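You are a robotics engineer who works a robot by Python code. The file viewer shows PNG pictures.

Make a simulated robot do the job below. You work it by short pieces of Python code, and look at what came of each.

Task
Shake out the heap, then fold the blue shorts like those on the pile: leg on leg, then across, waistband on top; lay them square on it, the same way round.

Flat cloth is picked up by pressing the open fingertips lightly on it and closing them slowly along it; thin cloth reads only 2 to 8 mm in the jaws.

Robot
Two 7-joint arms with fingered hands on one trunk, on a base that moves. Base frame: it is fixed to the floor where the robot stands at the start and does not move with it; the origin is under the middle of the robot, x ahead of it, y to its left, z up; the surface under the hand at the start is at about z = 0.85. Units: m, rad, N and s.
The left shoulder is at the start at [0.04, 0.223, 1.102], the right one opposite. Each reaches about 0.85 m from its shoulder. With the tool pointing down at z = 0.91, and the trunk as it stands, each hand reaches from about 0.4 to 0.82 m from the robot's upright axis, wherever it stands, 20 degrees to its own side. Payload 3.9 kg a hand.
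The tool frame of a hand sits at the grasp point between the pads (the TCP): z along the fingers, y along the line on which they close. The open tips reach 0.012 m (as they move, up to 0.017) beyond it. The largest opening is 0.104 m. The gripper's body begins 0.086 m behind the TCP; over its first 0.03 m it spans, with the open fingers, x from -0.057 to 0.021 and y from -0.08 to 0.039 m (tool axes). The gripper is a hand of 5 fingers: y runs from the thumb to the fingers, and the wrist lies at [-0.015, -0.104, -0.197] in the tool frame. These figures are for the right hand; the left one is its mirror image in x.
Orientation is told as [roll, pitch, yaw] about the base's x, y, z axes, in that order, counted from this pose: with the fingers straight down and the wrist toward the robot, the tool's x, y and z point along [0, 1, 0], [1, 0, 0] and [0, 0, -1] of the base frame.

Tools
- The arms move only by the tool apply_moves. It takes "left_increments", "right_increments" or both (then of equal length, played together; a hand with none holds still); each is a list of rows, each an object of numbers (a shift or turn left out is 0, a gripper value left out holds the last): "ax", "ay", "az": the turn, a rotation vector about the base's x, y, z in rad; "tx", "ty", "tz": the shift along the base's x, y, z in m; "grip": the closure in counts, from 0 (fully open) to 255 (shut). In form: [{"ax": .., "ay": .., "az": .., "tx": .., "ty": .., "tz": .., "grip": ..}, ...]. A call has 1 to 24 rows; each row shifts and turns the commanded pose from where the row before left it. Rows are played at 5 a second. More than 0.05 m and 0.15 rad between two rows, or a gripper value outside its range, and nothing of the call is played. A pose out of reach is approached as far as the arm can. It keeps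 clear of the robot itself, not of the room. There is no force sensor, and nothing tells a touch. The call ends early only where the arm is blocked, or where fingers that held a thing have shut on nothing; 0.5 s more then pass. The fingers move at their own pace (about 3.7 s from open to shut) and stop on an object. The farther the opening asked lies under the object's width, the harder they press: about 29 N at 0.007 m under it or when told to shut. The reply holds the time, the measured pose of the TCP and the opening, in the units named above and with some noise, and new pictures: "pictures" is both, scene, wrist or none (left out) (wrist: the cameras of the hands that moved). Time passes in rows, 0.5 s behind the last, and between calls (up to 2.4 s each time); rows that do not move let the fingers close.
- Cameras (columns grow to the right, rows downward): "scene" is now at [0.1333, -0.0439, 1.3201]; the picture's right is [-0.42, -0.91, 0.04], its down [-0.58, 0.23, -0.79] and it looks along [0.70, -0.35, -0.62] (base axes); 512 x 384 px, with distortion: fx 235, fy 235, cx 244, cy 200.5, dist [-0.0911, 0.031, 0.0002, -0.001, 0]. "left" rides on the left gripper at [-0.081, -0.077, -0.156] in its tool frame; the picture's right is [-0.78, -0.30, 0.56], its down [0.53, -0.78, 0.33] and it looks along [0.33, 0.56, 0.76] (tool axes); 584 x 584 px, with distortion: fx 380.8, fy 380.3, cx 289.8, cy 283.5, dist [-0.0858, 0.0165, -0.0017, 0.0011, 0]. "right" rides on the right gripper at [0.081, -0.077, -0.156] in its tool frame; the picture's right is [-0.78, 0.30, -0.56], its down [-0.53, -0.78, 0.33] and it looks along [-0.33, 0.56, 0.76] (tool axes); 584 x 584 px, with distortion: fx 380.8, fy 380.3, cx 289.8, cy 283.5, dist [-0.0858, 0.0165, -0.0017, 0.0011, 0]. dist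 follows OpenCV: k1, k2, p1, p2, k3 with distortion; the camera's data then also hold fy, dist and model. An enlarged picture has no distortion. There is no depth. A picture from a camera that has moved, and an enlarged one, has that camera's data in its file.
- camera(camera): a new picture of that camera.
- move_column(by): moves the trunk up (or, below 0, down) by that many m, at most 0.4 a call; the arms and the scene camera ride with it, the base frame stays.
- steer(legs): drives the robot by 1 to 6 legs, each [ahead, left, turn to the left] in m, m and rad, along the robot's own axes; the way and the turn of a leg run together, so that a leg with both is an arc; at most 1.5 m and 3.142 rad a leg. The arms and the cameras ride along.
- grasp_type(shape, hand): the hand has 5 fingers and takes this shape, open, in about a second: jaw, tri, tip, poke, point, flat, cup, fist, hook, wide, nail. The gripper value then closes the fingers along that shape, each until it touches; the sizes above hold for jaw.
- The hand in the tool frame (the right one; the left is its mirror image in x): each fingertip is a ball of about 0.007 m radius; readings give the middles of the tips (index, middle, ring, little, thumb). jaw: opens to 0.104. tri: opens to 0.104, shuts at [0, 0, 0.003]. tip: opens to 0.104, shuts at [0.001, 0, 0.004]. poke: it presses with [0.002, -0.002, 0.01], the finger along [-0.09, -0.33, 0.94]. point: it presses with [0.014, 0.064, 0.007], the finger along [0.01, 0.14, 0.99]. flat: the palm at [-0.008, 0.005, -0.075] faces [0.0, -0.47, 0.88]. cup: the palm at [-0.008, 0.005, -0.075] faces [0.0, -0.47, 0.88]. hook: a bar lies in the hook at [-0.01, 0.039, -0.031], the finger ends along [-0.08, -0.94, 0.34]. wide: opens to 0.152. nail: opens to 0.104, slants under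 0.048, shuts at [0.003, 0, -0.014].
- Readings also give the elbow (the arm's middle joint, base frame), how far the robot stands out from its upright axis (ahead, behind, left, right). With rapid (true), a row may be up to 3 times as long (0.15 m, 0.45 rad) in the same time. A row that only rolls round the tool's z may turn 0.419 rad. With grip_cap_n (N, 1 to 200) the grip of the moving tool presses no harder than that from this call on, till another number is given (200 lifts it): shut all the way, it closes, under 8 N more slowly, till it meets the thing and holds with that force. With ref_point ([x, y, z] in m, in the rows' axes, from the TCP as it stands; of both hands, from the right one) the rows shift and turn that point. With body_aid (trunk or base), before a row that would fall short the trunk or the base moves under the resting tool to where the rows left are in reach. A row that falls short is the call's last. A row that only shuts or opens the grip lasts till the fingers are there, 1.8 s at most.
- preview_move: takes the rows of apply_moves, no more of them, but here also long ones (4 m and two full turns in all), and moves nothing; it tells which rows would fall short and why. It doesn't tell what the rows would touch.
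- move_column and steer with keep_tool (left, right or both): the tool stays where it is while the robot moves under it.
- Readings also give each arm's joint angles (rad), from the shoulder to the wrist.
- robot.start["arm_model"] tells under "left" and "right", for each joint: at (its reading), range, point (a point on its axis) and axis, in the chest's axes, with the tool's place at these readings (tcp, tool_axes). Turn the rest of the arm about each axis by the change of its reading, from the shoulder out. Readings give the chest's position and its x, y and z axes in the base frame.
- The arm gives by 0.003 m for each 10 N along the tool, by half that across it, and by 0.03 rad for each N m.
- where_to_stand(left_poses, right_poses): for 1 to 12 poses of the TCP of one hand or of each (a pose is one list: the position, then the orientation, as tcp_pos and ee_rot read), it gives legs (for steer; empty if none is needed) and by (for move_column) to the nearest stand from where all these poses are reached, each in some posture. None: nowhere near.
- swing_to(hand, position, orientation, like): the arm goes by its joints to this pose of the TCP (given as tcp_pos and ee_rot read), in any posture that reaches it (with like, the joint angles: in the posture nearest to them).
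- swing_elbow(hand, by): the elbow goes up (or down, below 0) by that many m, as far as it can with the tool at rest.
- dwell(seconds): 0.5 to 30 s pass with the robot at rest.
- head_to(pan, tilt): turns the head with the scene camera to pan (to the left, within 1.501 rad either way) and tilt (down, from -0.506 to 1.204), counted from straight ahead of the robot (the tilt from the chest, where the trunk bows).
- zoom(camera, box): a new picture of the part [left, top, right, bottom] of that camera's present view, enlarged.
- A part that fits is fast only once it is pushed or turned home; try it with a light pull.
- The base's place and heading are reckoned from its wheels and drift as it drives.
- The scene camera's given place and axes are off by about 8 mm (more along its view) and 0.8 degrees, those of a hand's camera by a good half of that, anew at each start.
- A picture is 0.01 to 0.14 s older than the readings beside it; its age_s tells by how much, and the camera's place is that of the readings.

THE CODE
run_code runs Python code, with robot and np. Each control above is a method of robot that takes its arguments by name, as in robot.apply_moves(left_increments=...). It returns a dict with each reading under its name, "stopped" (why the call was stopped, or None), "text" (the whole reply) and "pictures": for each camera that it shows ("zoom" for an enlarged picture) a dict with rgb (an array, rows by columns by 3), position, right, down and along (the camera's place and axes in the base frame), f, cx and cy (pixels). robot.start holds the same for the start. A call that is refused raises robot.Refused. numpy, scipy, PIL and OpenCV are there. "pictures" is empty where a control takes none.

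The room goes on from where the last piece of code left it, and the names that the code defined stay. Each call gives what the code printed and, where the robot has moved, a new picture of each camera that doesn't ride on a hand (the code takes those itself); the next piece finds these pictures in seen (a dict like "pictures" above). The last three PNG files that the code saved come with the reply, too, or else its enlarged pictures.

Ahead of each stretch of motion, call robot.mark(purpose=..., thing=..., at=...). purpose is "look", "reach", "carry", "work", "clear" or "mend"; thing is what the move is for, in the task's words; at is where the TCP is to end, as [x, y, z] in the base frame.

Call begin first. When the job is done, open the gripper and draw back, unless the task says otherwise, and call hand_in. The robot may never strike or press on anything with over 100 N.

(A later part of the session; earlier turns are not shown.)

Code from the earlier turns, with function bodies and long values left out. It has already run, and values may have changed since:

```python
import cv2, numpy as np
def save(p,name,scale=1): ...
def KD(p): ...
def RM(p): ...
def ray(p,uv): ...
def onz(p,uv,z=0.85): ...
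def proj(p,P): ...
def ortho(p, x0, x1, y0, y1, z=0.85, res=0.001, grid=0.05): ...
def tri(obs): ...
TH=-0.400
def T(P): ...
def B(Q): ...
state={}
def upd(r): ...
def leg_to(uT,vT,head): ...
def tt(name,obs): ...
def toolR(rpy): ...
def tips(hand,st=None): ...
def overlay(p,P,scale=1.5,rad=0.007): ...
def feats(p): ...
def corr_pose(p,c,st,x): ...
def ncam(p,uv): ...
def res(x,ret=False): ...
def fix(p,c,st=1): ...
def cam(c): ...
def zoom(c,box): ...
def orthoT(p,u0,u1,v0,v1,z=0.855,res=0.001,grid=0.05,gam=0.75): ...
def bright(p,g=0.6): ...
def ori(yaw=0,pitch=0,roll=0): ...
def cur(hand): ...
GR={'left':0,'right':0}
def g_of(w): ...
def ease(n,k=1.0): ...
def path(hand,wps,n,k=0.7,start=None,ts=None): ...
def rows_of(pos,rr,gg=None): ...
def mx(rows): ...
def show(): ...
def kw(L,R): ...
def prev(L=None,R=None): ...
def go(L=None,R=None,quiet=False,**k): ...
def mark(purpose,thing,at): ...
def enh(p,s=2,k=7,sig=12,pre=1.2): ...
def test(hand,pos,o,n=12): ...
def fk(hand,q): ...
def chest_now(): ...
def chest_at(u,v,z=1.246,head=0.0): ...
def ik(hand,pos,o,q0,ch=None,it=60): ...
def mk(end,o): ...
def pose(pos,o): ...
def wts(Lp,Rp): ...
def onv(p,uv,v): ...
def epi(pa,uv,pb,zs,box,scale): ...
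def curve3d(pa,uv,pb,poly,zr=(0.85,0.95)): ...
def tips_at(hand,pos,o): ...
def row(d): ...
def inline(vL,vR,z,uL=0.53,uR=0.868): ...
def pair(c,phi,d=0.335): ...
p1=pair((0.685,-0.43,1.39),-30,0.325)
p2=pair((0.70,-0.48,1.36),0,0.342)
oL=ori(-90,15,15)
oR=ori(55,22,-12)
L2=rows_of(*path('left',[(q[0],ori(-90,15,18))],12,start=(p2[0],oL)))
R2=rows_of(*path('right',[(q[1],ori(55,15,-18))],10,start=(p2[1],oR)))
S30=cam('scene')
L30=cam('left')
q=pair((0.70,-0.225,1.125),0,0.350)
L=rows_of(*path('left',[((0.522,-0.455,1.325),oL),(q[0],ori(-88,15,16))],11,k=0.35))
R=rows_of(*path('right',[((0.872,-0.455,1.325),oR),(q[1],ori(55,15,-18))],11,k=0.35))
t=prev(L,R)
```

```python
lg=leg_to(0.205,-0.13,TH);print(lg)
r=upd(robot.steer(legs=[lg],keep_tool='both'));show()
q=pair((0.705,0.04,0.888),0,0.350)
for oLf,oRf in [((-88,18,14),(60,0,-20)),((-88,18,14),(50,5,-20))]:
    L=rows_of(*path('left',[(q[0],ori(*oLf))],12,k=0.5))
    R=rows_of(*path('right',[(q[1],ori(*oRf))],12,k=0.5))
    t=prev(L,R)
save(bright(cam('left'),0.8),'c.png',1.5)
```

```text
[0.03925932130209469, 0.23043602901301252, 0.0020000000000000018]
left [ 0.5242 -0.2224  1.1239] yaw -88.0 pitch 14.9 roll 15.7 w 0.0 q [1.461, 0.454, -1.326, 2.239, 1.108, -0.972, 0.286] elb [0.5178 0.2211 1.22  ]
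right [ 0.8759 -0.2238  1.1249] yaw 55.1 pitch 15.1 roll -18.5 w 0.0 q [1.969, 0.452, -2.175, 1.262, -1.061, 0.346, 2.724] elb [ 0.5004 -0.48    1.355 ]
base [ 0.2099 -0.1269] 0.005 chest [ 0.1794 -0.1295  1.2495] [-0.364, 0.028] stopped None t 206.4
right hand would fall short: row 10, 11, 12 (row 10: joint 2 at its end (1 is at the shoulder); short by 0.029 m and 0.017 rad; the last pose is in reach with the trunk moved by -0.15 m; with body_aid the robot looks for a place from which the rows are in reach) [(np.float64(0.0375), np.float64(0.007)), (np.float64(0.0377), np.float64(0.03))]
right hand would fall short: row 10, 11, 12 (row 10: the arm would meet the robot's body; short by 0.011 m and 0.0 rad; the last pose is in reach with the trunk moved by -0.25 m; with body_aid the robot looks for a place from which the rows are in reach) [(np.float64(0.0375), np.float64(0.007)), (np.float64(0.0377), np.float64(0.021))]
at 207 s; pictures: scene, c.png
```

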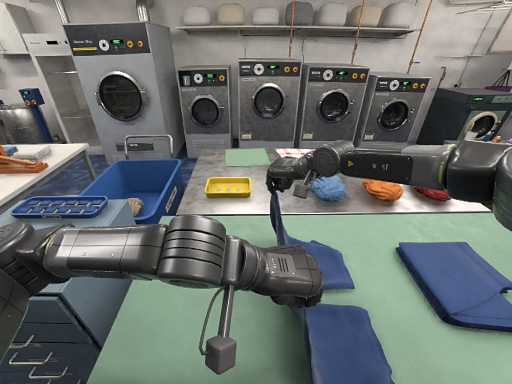

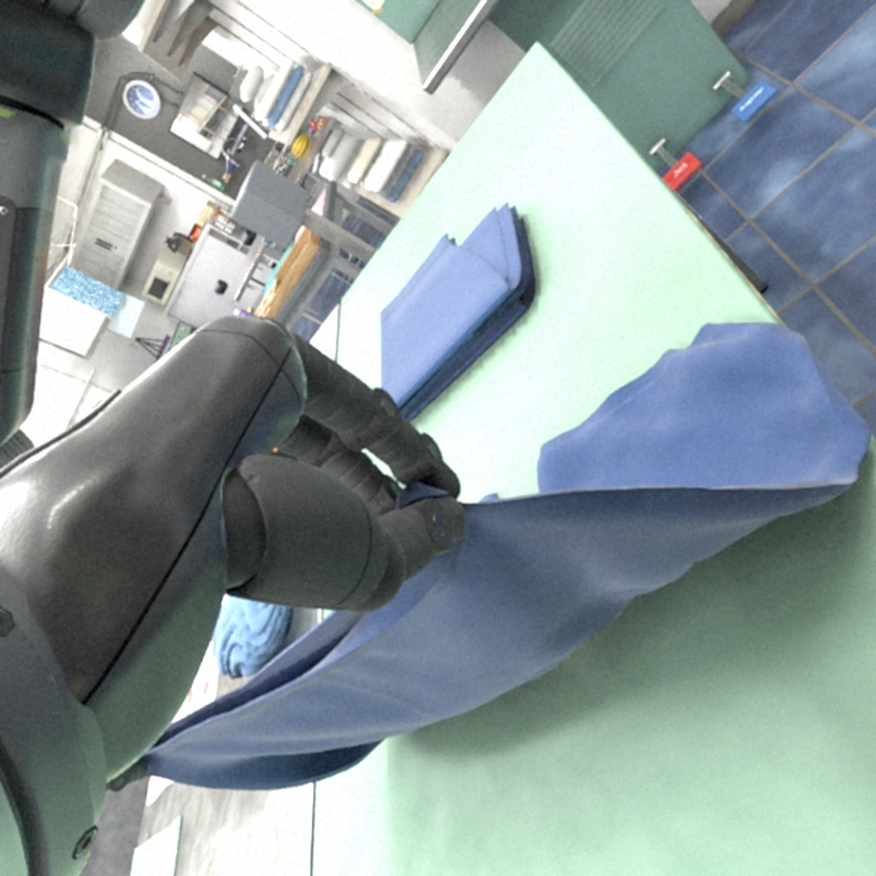

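```python
q=pair((0.70,0.03,0.89),0,0.350)
for oRf in [(75,15,-30),(80,20,-35),(65,22,-25),(55,25,-20),(70,25,-35)]:
    R=rows_of(*path('right',[(q[1],ori(*oRf))],12,k=0.5));L=rows_of(*path('left',[(q[0],ori(-88,18,14))],12,k=0.5))
    print(oRf,end=' ');t=prev(L,R)
```

```text
(75, 15, -30) right hand would fall short: row 12 (row 12: the arm is stretched; short by 0.003 m and 0.0 rad; the last pose is in reach with the trunk moved by -0.15 m; with body_aid the robot looks for a place from which the rows are in reach) [(np.float64(0.0366), np.float64(0.007)), (np.float64(0.0368), np.float64(0.037))]
(80, 20, -35) every row is in reach [(np.float64(0.0366), np.float64(0.007)), (np.float64(0.0368), np.float64(0.048))]
(65, 22, -25) every row is in reach [(np.float64(0.0366), np.float64(0.007)), (np.float64(0.0368), np.float64(0.022))]
(55, 25, -20) every row is in reach [(np.float64(0.0366), np.float64(0.007)), (np.float64(0.0368), np.float64(0.019))]
(70, 25, -35) every row is in reach [(np.float64(0.0366), np.float64(0.007)), (np.float64(0.0368), np.float64(0.038))]
at 208 s; pictures: scene
```

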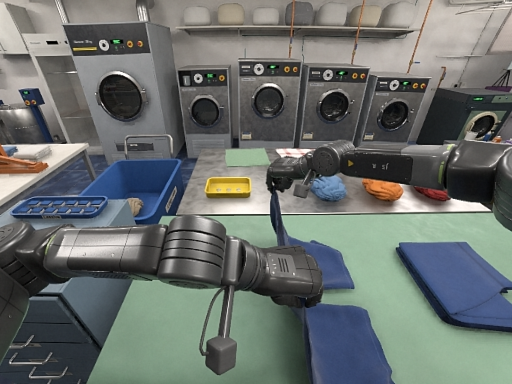

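```python
oRf=ori(65,22,-25);oLf=ori(-88,18,14)
q=pair((0.70,0.035,0.885),0,0.350)
L=rows_of(*path('left',[((0.525,-0.085,1.005),ori(-88,16,15)),(q[0],oLf)],13,k=0.5));R=rows_of(*path('right',[((0.875,-0.085,1.005),ori(60,18,-22)),(q[1],oRf)],13,k=0.5))
t=prev(L,R)
if 'every row' in t:
    r=go(L,R)
    save(bright(cam('left'),0.8),'c.png',1.5);save(bright(cam('right'),0.65),'b.png',1.5);save(bright(cam('scene'),0.6),'a.png',2)
```

```text
every row is in reach [(np.float64(0.0346), np.float64(0.008)), (np.float64(0.0348), np.float64(0.022))]
left [0.5252 0.0368 0.8853] yaw -88.0 pitch 18.0 roll 13.9 w 0.0 q [0.866, 1.255, -1.52, 2.073, 2.07, -0.367, -1.485] elb [0.3087 0.3998 1.173 ]
right [0.8742 0.036  0.8839] yaw 64.9 pitch 21.8 roll -24.8 w 0.0 q [1.171, -0.316, -1.684, 0.241, -0.764, 0.166, 1.712] elb [ 0.4967 -0.2297  1.129 ]
base [ 0.2099 -0.1269] 0.005 chest [ 0.1784 -0.1258  1.2505] [-0.364, 0.028] stopped None t 211.1
at 211 s; pictures: scene, c.png, b.png, a.png
```

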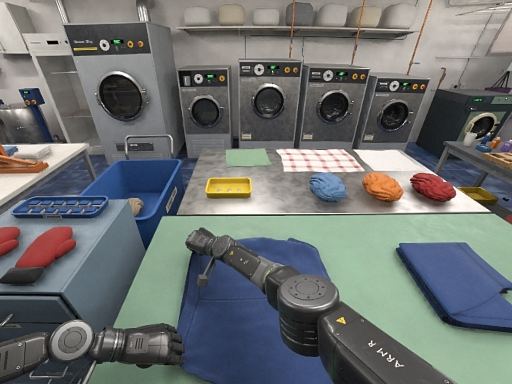

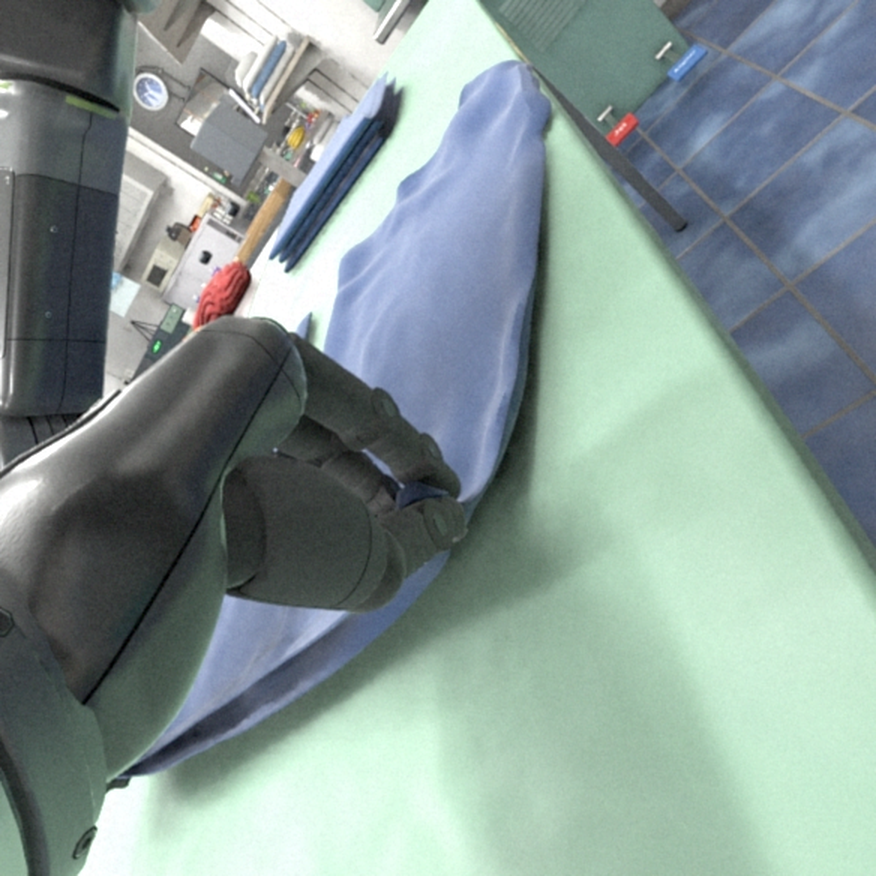

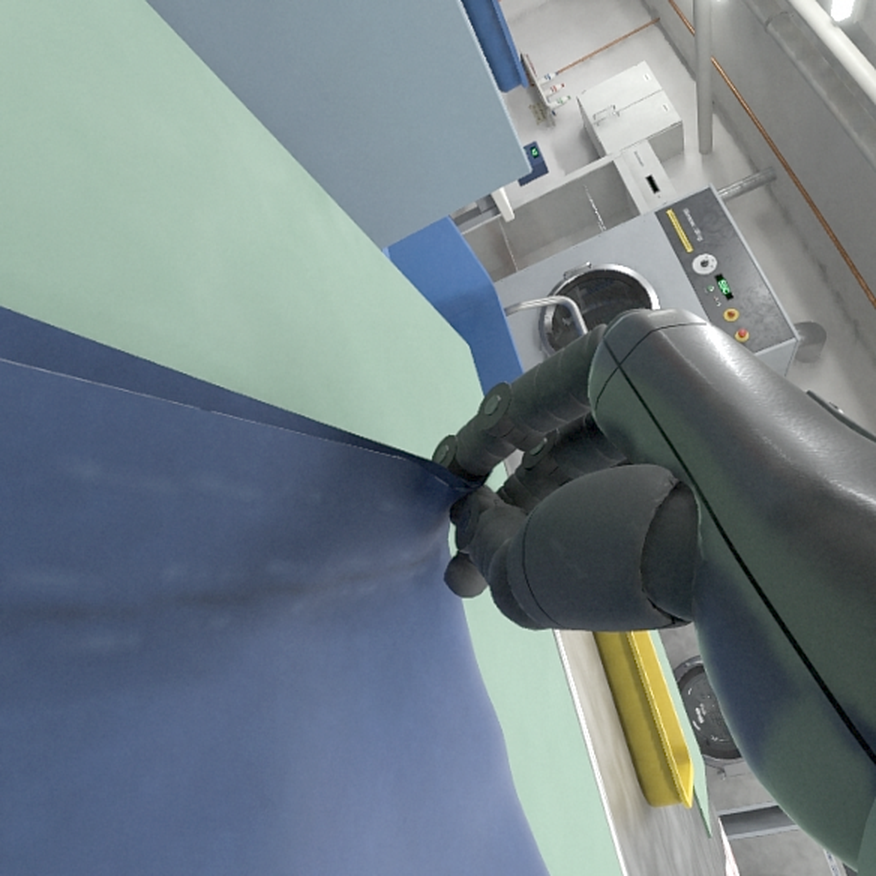

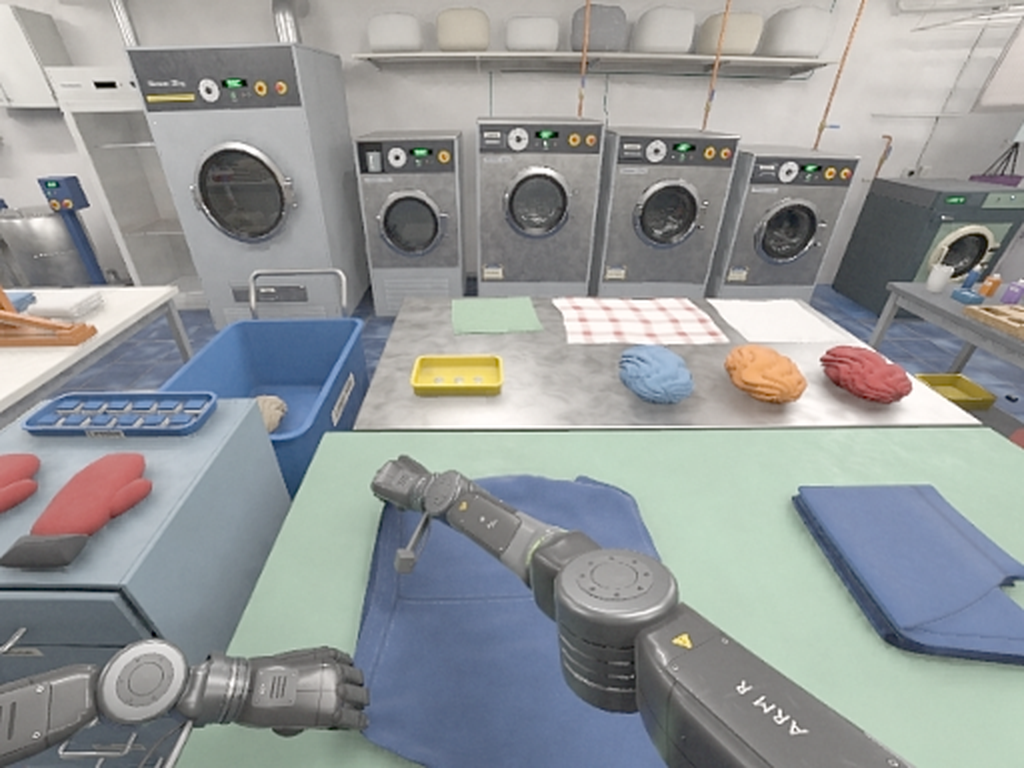

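```python
g=int(g_of(0.035));GR['left']=GR['right']=g
L=[dict(grip=g)]+rows_of(*path('left',[((0.525,0.05,0.94),oLf),((0.60,0.12,1.02),ori(-55,10,8)),((0.70,0.15,1.04),ori(-15,5,0),g_of(0.05))],18,k=0.6))
R=[dict(grip=g)]+rows_of(*path('right',[((0.865,0.025,0.945),oRf),((0.84,-0.2,1.03),ori(45,15,-15)),((0.83,-0.52,1.04),ori(15,5,0),g_of(0.05))],18,k=0.5))
t=prev(L,R)
if 'every row' in t:
    mark('clear','waistband of the blue shorts',(0.83,-0.52,1.04))
    r=go(L,R)
    r=upd(robot.head_to(pan=-0.12,tilt=0.98))
    S31=cam('scene');z31=zoom('scene',[110,90,400,330])
    save(enh(z31,2,k=2),'a.png');save(orthoT(z31,0.36,1.08,-0.58,0.14,z=0.855,res=0.0008),'b.png')
```

```text
every row is in reach [(np.float64(0.0259), np.float64(0.107)), (np.float64(0.0508), np.float64(0.079))]
Traceback (most recent call last):
  File "code83", line 8, in <module>
    r=go(L,R)
  File "code14", line 49, in go
    r=upd(robot.apply_moves(**kw(L,R),**k))
          ~~~~~~~~~~~~~~~~~^^^^^^^^^^^^^^^
Refused: row 9 steps farther than a row can; nothing moved
at 211 s; pictures: scene
```

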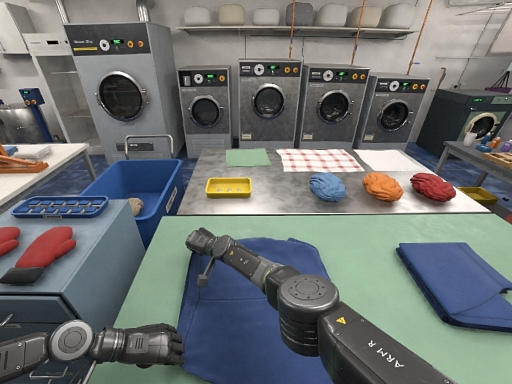

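```python
def ok(t,*rs): return 'every row' in t and all(mx(x)[0]<0.0498 and mx(x)[1]<0.149 for x in rs if x)
GR['left']=GR['right']=g
L=[dict(grip=g)]+rows_of(*path('left',[((0.525,0.05,0.94),oLf),((0.60,0.12,1.02),ori(-55,10,8)),((0.70,0.15,1.04),ori(-15,5,0),g_of(0.05))],20,k=0.6))
R=[dict(grip=g)]+rows_of(*path('right',[((0.865,0.025,0.945),oRf),((0.84,-0.2,1.03),ori(45,15,-15)),((0.83,-0.52,1.04),ori(15,5,0),g_of(0.05))],20,k=0.5))
t=prev(L,R)
if ok(t,L,R):
    r=go(L,R)
    r=upd(robot.head_to(pan=-0.12,tilt=0.98))
    S31=cam('scene');z31=zoom('scene',[110,90,400,330])
    save(enh(z31,2,k=2),'a.png');save(orthoT(z31,0.36,1.08,-0.58,0.14,z=0.855,res=0.0008),'b.png')
```

```text
every row is in reach [(np.float64(0.0235), np.float64(0.097)), (np.float64(0.0455), np.float64(0.071))]
left [0.6961 0.1463 1.0412] yaw -15.0 pitch 5.1 roll -0.0 w 0.0504 q [1.36, 1.192, -1.377, 1.988, 1.079, -0.972, 0.648] elb [0.353  0.3925 1.223 ]
right [ 0.8268 -0.5229  1.0424] yaw 15.2 pitch 5.2 roll -0.3 w 0.0492 q [1.829, 0.955, -2.068, 1.218, 1.88, -0.621, -0.106] elb [ 0.4169 -0.6087  1.291 ]
base [ 0.2099 -0.1269] 0.005 chest [ 0.1784 -0.1289  1.2483] [-0.364, 0.028] stopped None t 218.6
at 220 s; pictures: scene, a.png, b.png
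```

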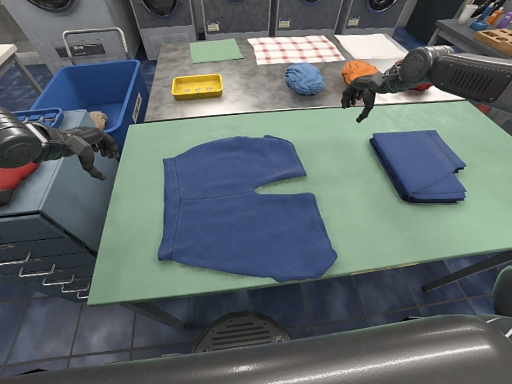

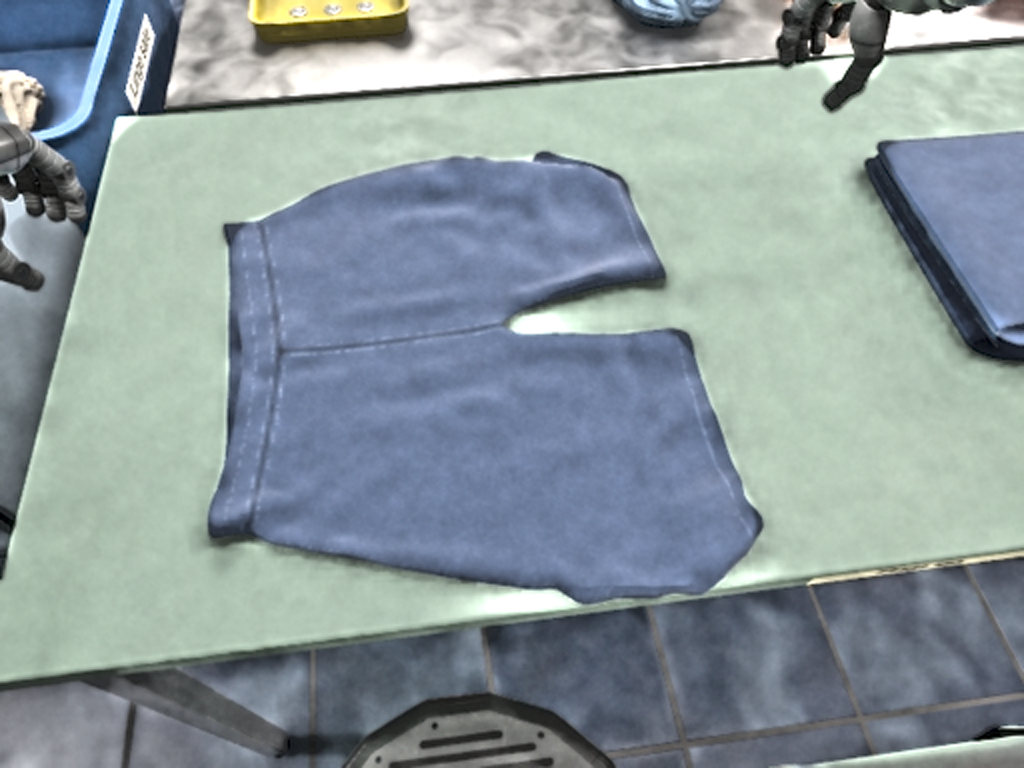

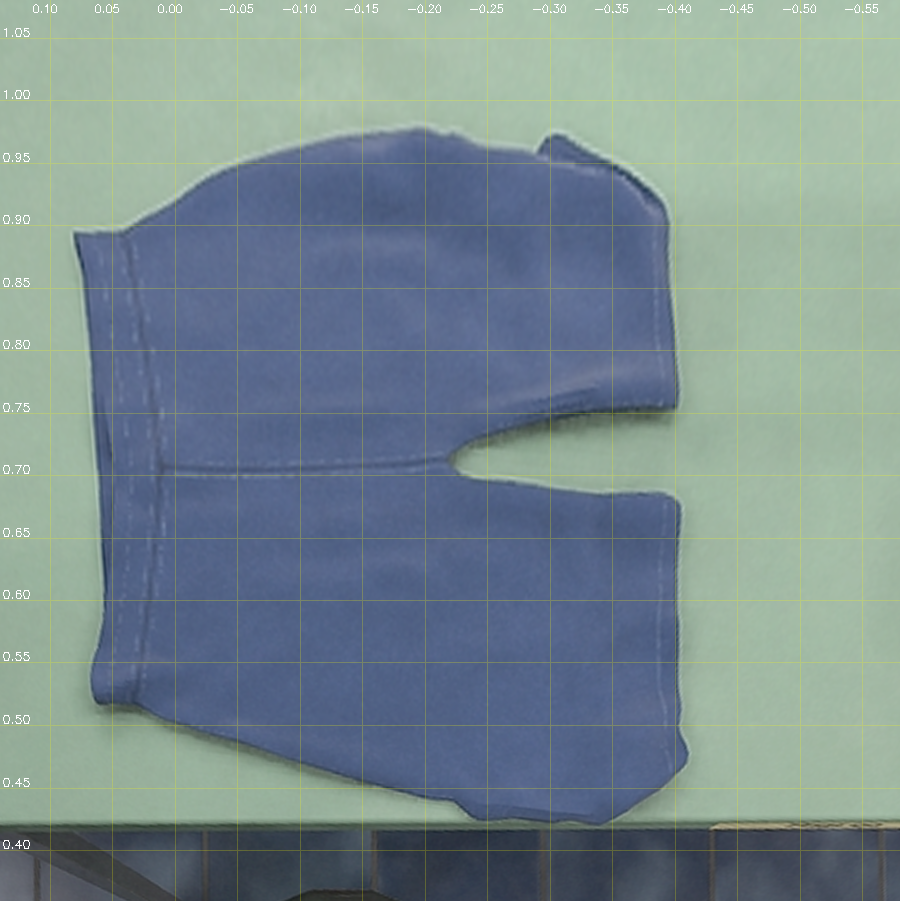

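```python
z32=zoom('scene',[245,125,320,181]);z33=zoom('scene',[262,225,352,292]);R32=cam('right')
save(enh(z32,2,k=2),'a.png');save(enh(z33,2,k=2),'b.png');save(bright(R32,0.65),'c.png',1.5)
```

```text
at 220 s; pictures: a.png, b.png, c.png
```

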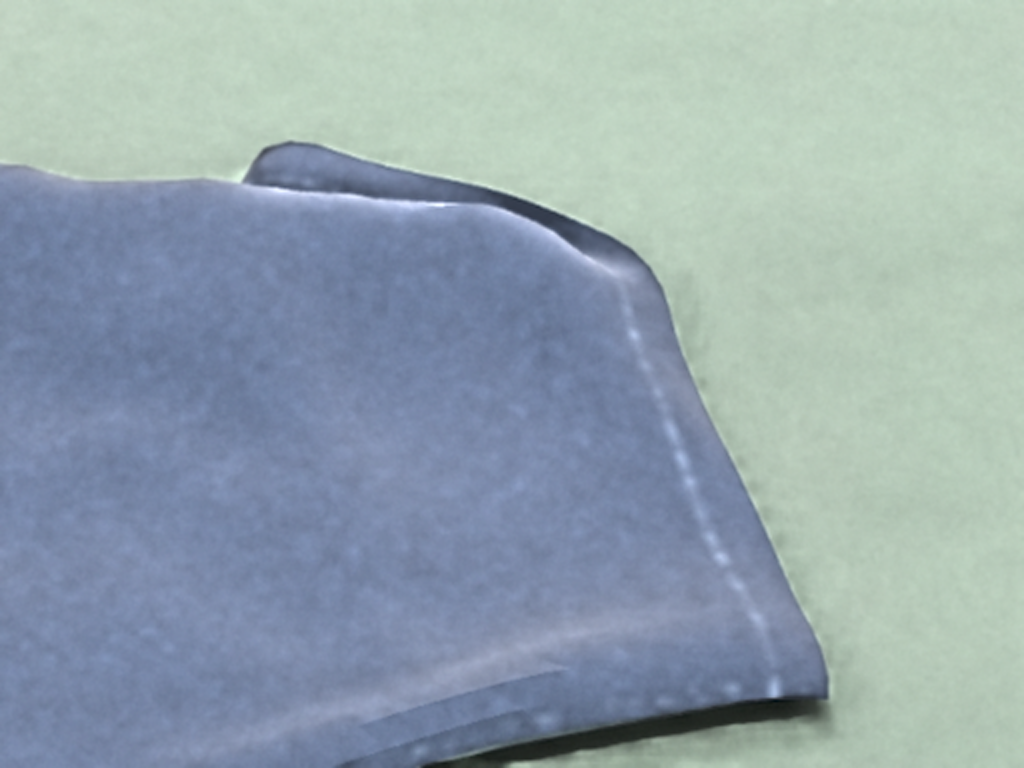

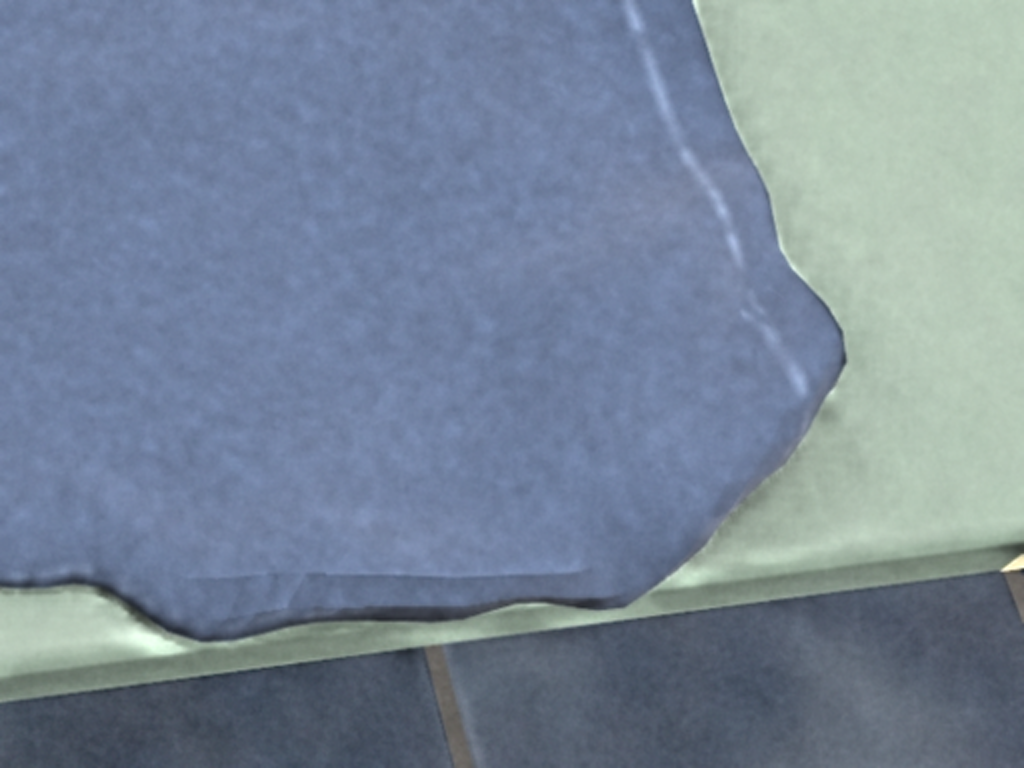

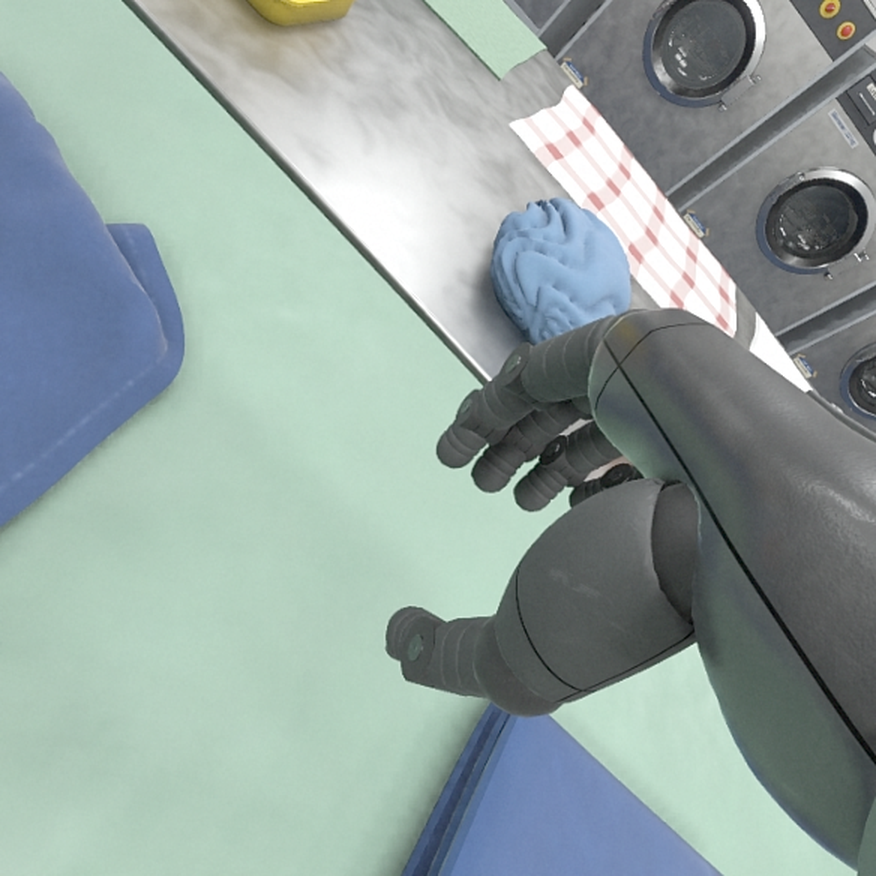

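```python
oR=ori(85,5,0)
R=rows_of(*path('right',[((0.66,-0.50,1.0),ori(50,5,0)),((0.505,-0.43,0.925),oR)],14,k=0.7))
R2=rows_of(*path('right',[((0.505,-0.395,0.862),oR),((0.52,-0.385,0.96),oR)],6,start=(np.array((0.505,-0.43,0.925)),oR)))
t=prev(None,R+R2)
if ok(t,R):
    mark('reach','near hem of the blue shorts, to free its tucked corner',(0.505,-0.395,0.862))
    r=go(None,R)
    R33=cam('right');z34=zoom('right',[60,200,420,560]);save(enh(z34,1.6,k=1.5),'a.png')
```

```text
every row is in reach [(np.float64(0.0415), np.float64(0.121))]
left [0.6952 0.1461 1.0416] yaw -15.1 pitch 5.2 roll 0.0 w 0.0504 q [1.356, 1.192, -1.381, 1.984, 1.075, -0.969, 0.649] elb [0.3534 0.3915 1.224 ]
right [ 0.5047 -0.4299  0.9254] yaw 84.7 pitch 5.3 roll 0.2 w 0.0492 q [1.489, 1.487, -1.948, 1.977, 2.183, -0.85, -1.403] elb [ 0.263  -0.6759  1.24  ]
base [ 0.2099 -0.1269] 0.005 chest [ 0.177  -0.129   1.2503] [-0.364, 0.028] stopped None t 223.6
at 224 s; pictures: scene, a.png
```

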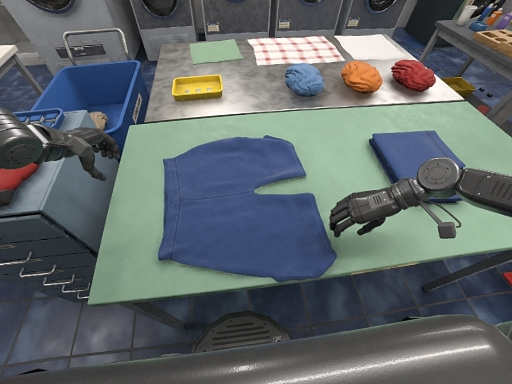

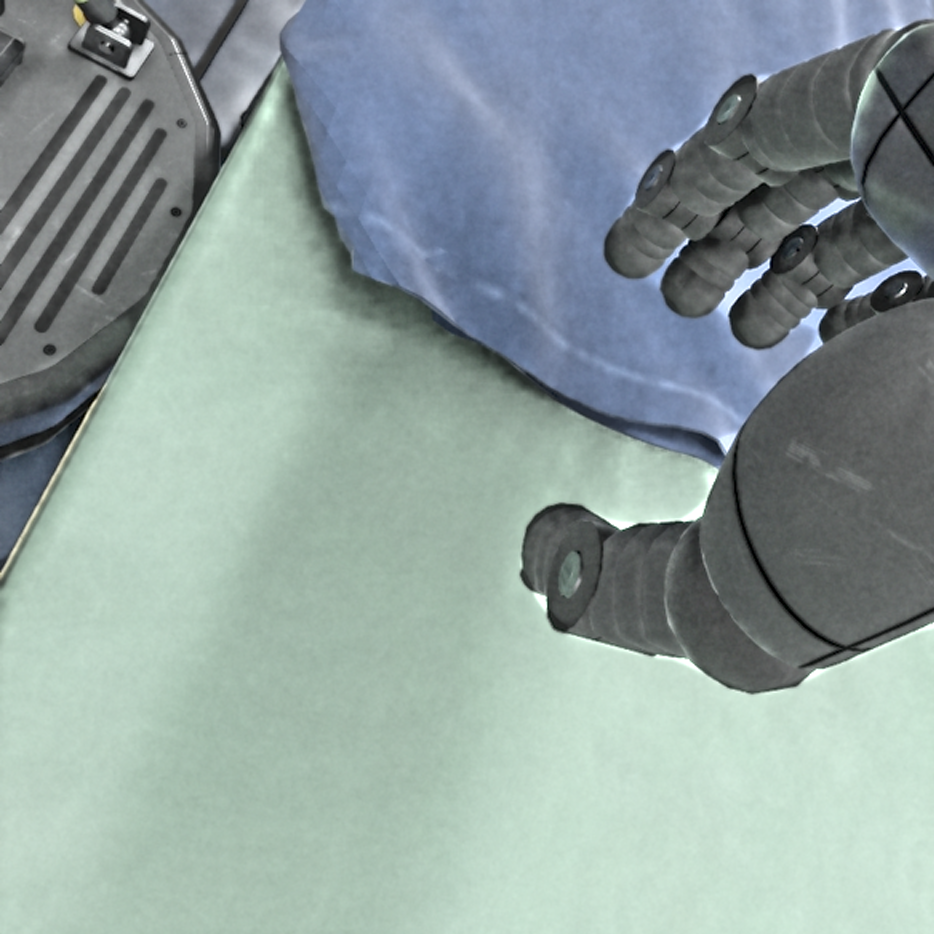

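```python
show()
s=cam('scene')
save(enh(s,2),'s.png',1) if False else None
import inspect
```

```text
left [0.6952 0.1461 1.0416] yaw -15.1 pitch 5.2 roll 0.0 w 0.0504 q [1.356, 1.192, -1.381, 1.984, 1.075, -0.969, 0.649] elb [0.3534 0.3915 1.224 ]
right [ 0.5047 -0.4299  0.9254] yaw 84.7 pitch 5.3 roll 0.2 w 0.0492 q [1.489, 1.487, -1.948, 1.977, 2.183, -0.85, -1.403] elb [ 0.263  -0.6759  1.24  ]
base [ 0.2099 -0.1269] 0.005 chest [ 0.177  -0.129   1.2503] [-0.364, 0.028] stopped None t 223.6
at 224 s; pictures: none, as the robot has not moved
```

```python
s=cam('scene'); save(bright(s,0.75) if False else s,'s.png',2)
z=zoom('scene',[0,60,330,384])
o=orthoT(z,0.38,1.1,-0.55,0.2,res=0.001); save(o,'o.png')
r_=cam('right'); save(enh(r_,1.5,k=4),'r.png')
```

```text
at 224 s; pictures: s.png, o.png, r.png
```

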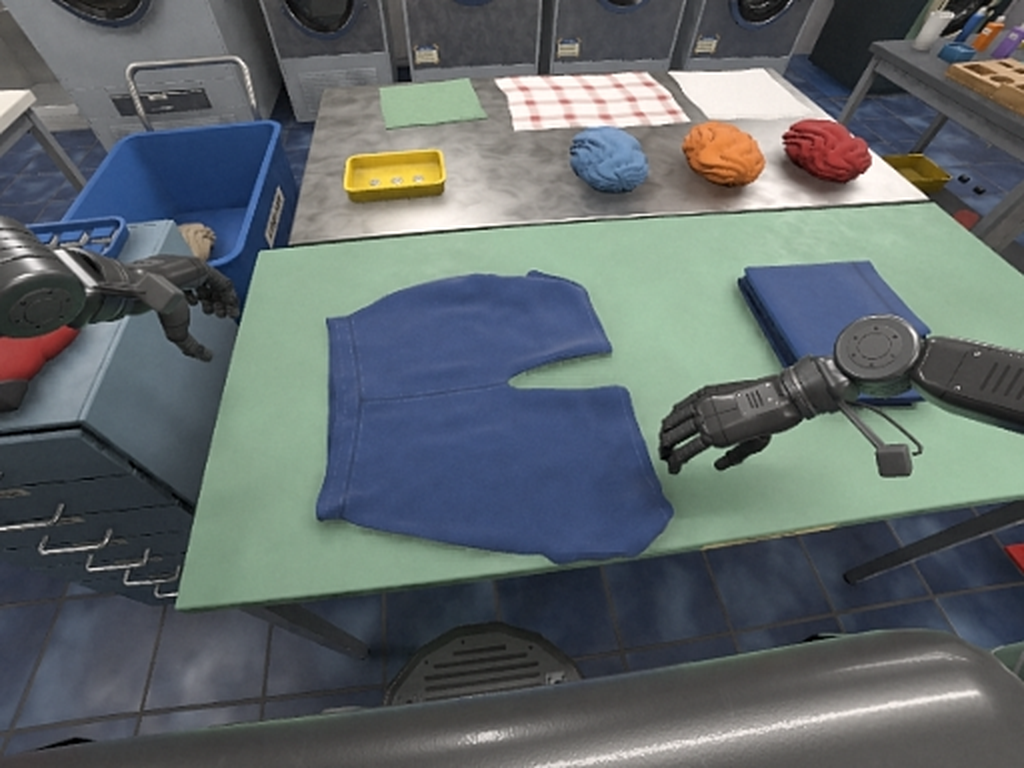

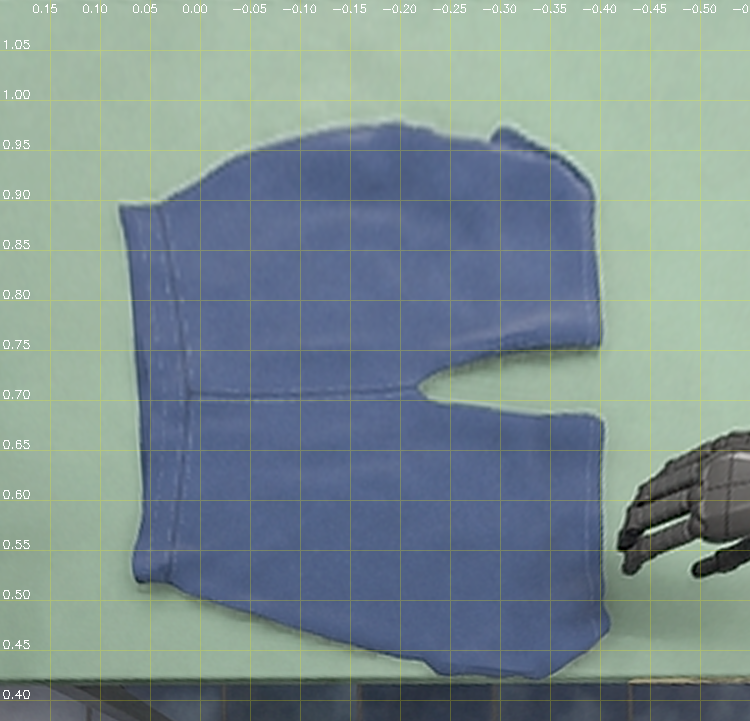

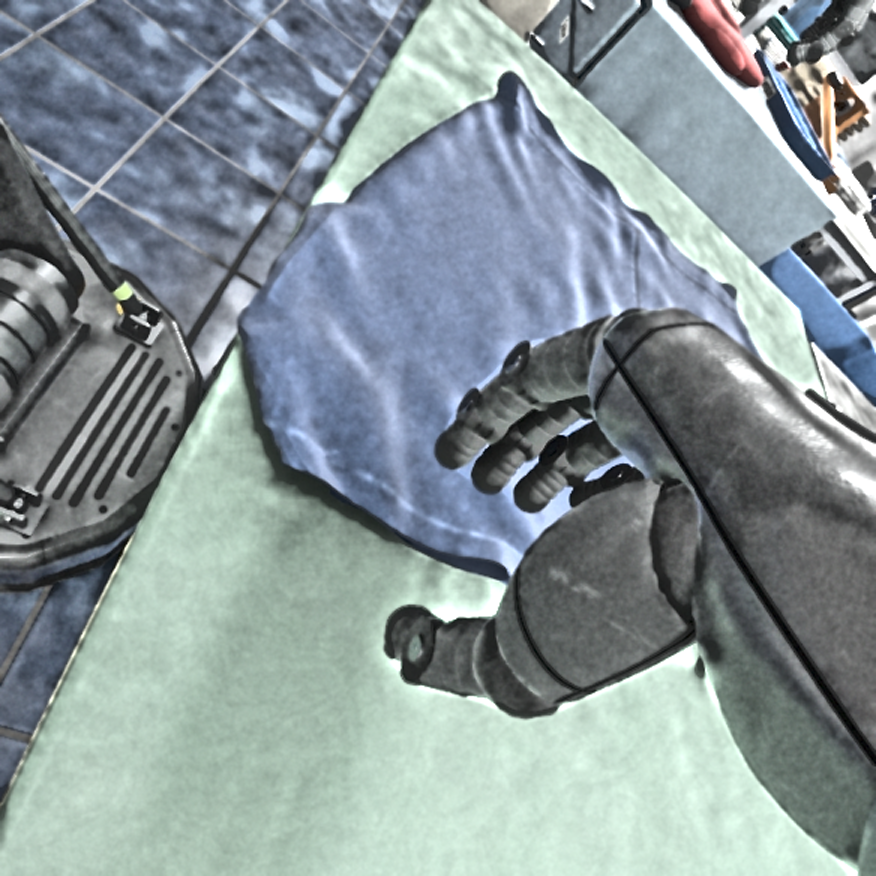

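```python
R=rows_of(*path('right',[((0.505,-0.405,0.885),ori(85,5,0),None),((0.505,-0.398,0.862),ori(85,5,0),None)],5))
t=prev(None,R)
if ok(t,R):
    go(None,R)
    r_=cam('right'); save(enh(r_,1.5,k=4),'r.png'); print(T(tips('right')))
```

```text
every row is in reach [(np.float64(0.0195), np.float64(0.003))]
left [0.6947 0.1467 1.0418] yaw -15.1 pitch 5.2 roll 0.0 w 0.0504 q [1.358, 1.192, -1.379, 1.986, 1.077, -0.97, 0.648] elb [0.3534 0.3915 1.224 ]
right [ 0.5054 -0.3977  0.8652] yaw 85.1 pitch 4.5 roll -0.2 w 0.0501 q [1.44, 1.332, -2.096, 1.939, 2.182, -0.623, -1.447] elb [ 0.3098 -0.6659  1.228 ]
base [ 0.2098 -0.1269] 0.005 chest [ 0.1764 -0.1281  1.2497] [-0.364, 0.028] stopped None t 225.0
[[ 0.5024 -0.3653  0.8635]
 [ 0.5187 -0.3659  0.8635]
 [ 0.5355 -0.3681  0.8681]
 [ 0.5509 -0.3683  0.8794]
 [ 0.5024 -0.4306  0.8598]]
at 225 s; pictures: scene, r.png
```

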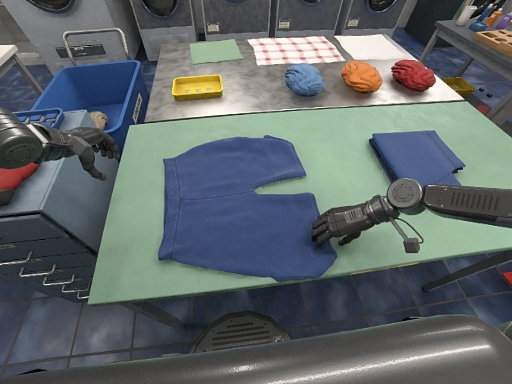

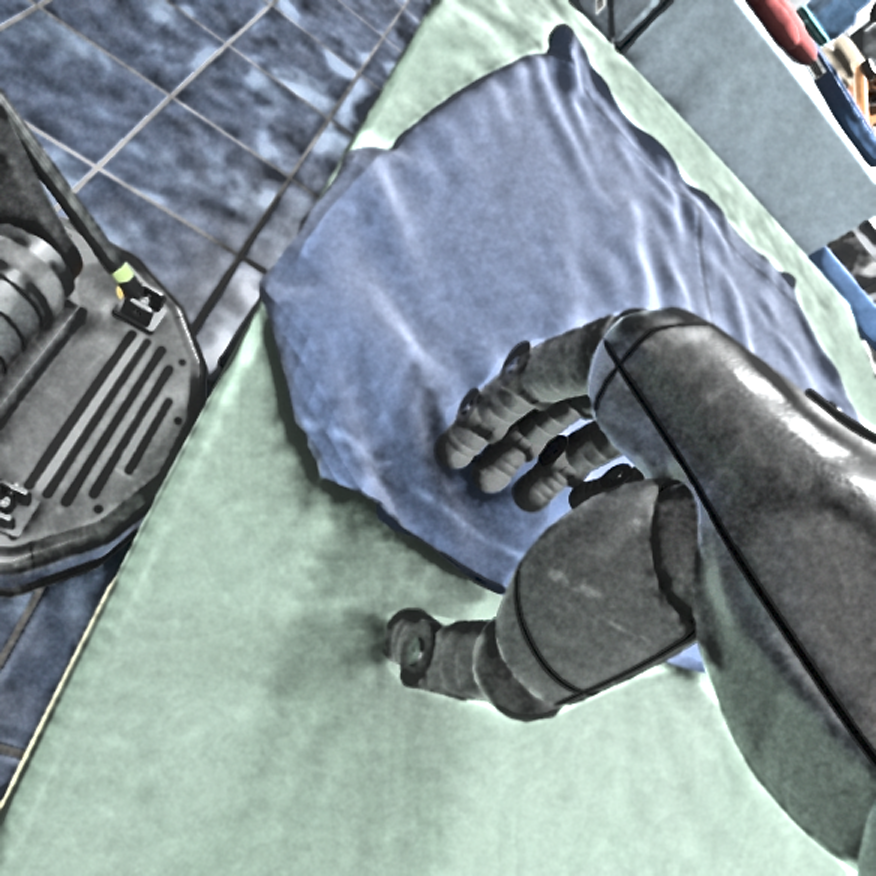

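```python
go(None,[dict(grip=200),dict(grip=255)])
r_=cam('right'); save(enh(r_,1.5,k=4),'r.png'); print(T(tips('right')))
```

```text
left [0.6952 0.1464 1.0416] yaw -15.1 pitch 5.2 roll 0.0 w 0.0504 q [1.358, 1.192, -1.379, 1.986, 1.077, -0.97, 0.648] elb [0.3534 0.3915 1.224 ]
right [ 0.5053 -0.3981  0.8629] yaw 85.2 pitch 4.9 roll -0.2 w 0.0021 q [1.429, 1.332, -2.093, 1.932, 2.197, -0.621, -1.468] elb [ 0.3098 -0.6659  1.227 ]
base [ 0.2098 -0.1269] 0.005 chest [ 0.1771 -0.1286  1.2496] [-0.364, 0.028] stopped None t 227.2
[[ 0.5001 -0.3916  0.8605]
 [ 0.5156 -0.3953  0.8612]
 [ 0.533  -0.3983  0.8625]
 [ 0.5481 -0.3986  0.8758]
 [ 0.5053 -0.3989  0.8627]]
at 227 s; pictures: scene, r.png
```

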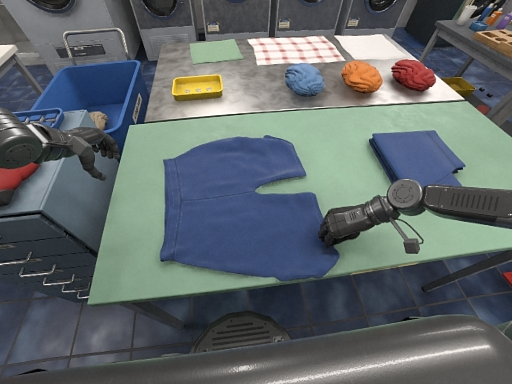

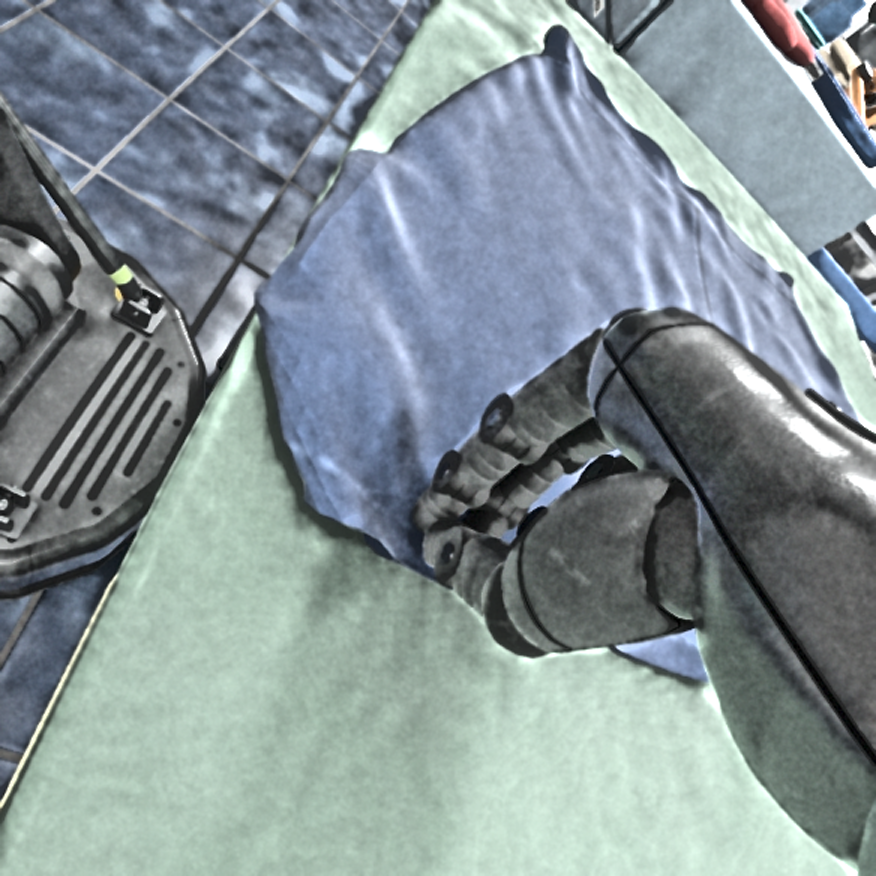

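```python
z=zoom('right',[200,260,400,460]); save(enh(z,1.5,k=3),'z.png')
z2=zoom('scene',[280,190,380,290]); save(enh(z2,1.5,k=3),'z2.png')
```

```text
at 228 s; pictures: z.png, z2.png
```

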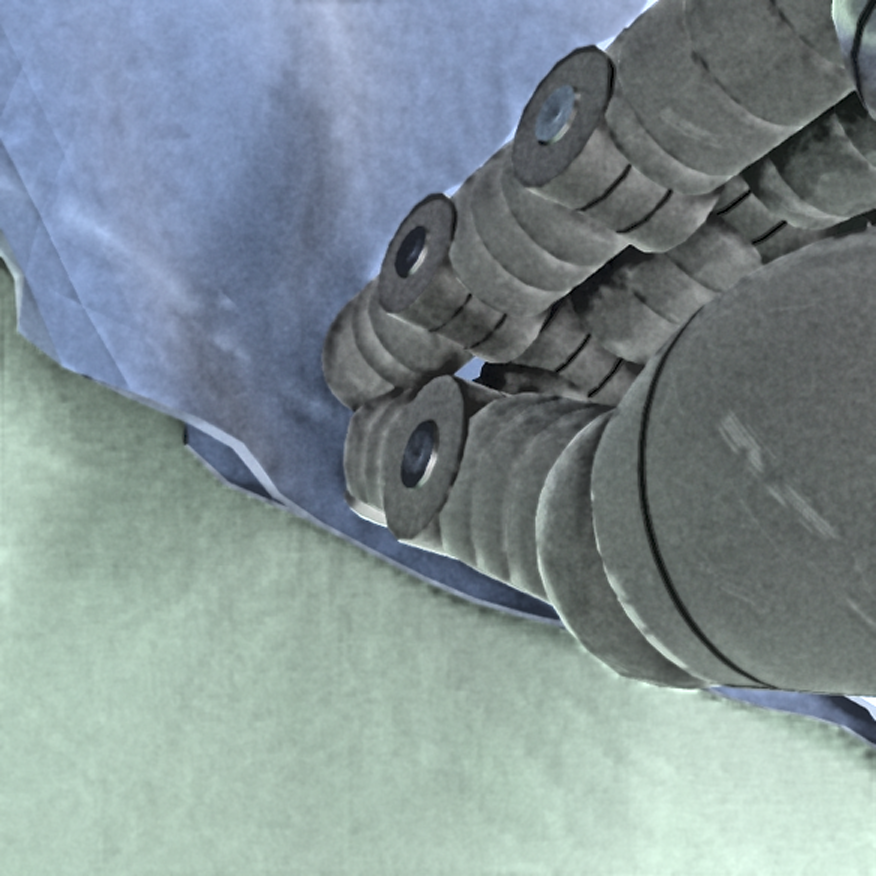

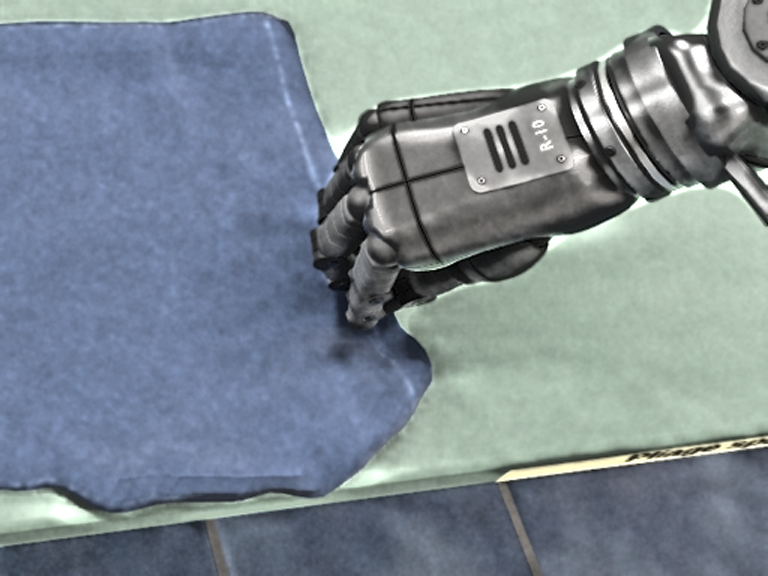

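```python
mark('work','blue shorts, near hem corner',(0.515,-0.39,0.95))
R=rows_of(*path('right',[((0.508,-0.397,0.895),ori(85,5,0),None)],3))
t=prev(None,R)
if ok(t,R):
    go(None,R)
    r_=cam('right'); save(enh(r_,1.5,k=4),'r.png'); print(T(tips('right')))
    z2=zoom('scene',[260,170,390,300]); save(enh(z2,1.5,k=3),'z2.png')
```

```text
every row is in reach [(np.float64(0.0145), np.float64(0.002))]
left [0.6953 0.1461 1.0416] yaw -15.1 pitch 5.2 roll 0.0 w 0.0504 q [1.358, 1.192, -1.379, 1.986, 1.077, -0.97, 0.648] elb [0.3534 0.3915 1.224 ]
right [ 0.5081 -0.3973  0.8935] yaw 85.2 pitch 4.8 roll -0.1 w 0.0 q [1.494, 1.374, -2.061, 1.984, 2.147, -0.693, -1.37] elb [ 0.2979 -0.6688  1.234 ]
base [ 0.2099 -0.1269] 0.005 chest [ 0.1771 -0.1288  1.2496] [-0.364, 0.028] stopped stopped in row 3 (right hand): the held thing left the tool; the commanded pose is now the measured one t 228.7
[[ 0.5014 -0.3919  0.8891]
 [ 0.5184 -0.3968  0.8893]
 [ 0.5345 -0.3985  0.8942]
 [ 0.5506 -0.3994  0.9054]
 [ 0.5078 -0.3979  0.8917]]
at 229 s; pictures: scene, r.png, z2.png
```

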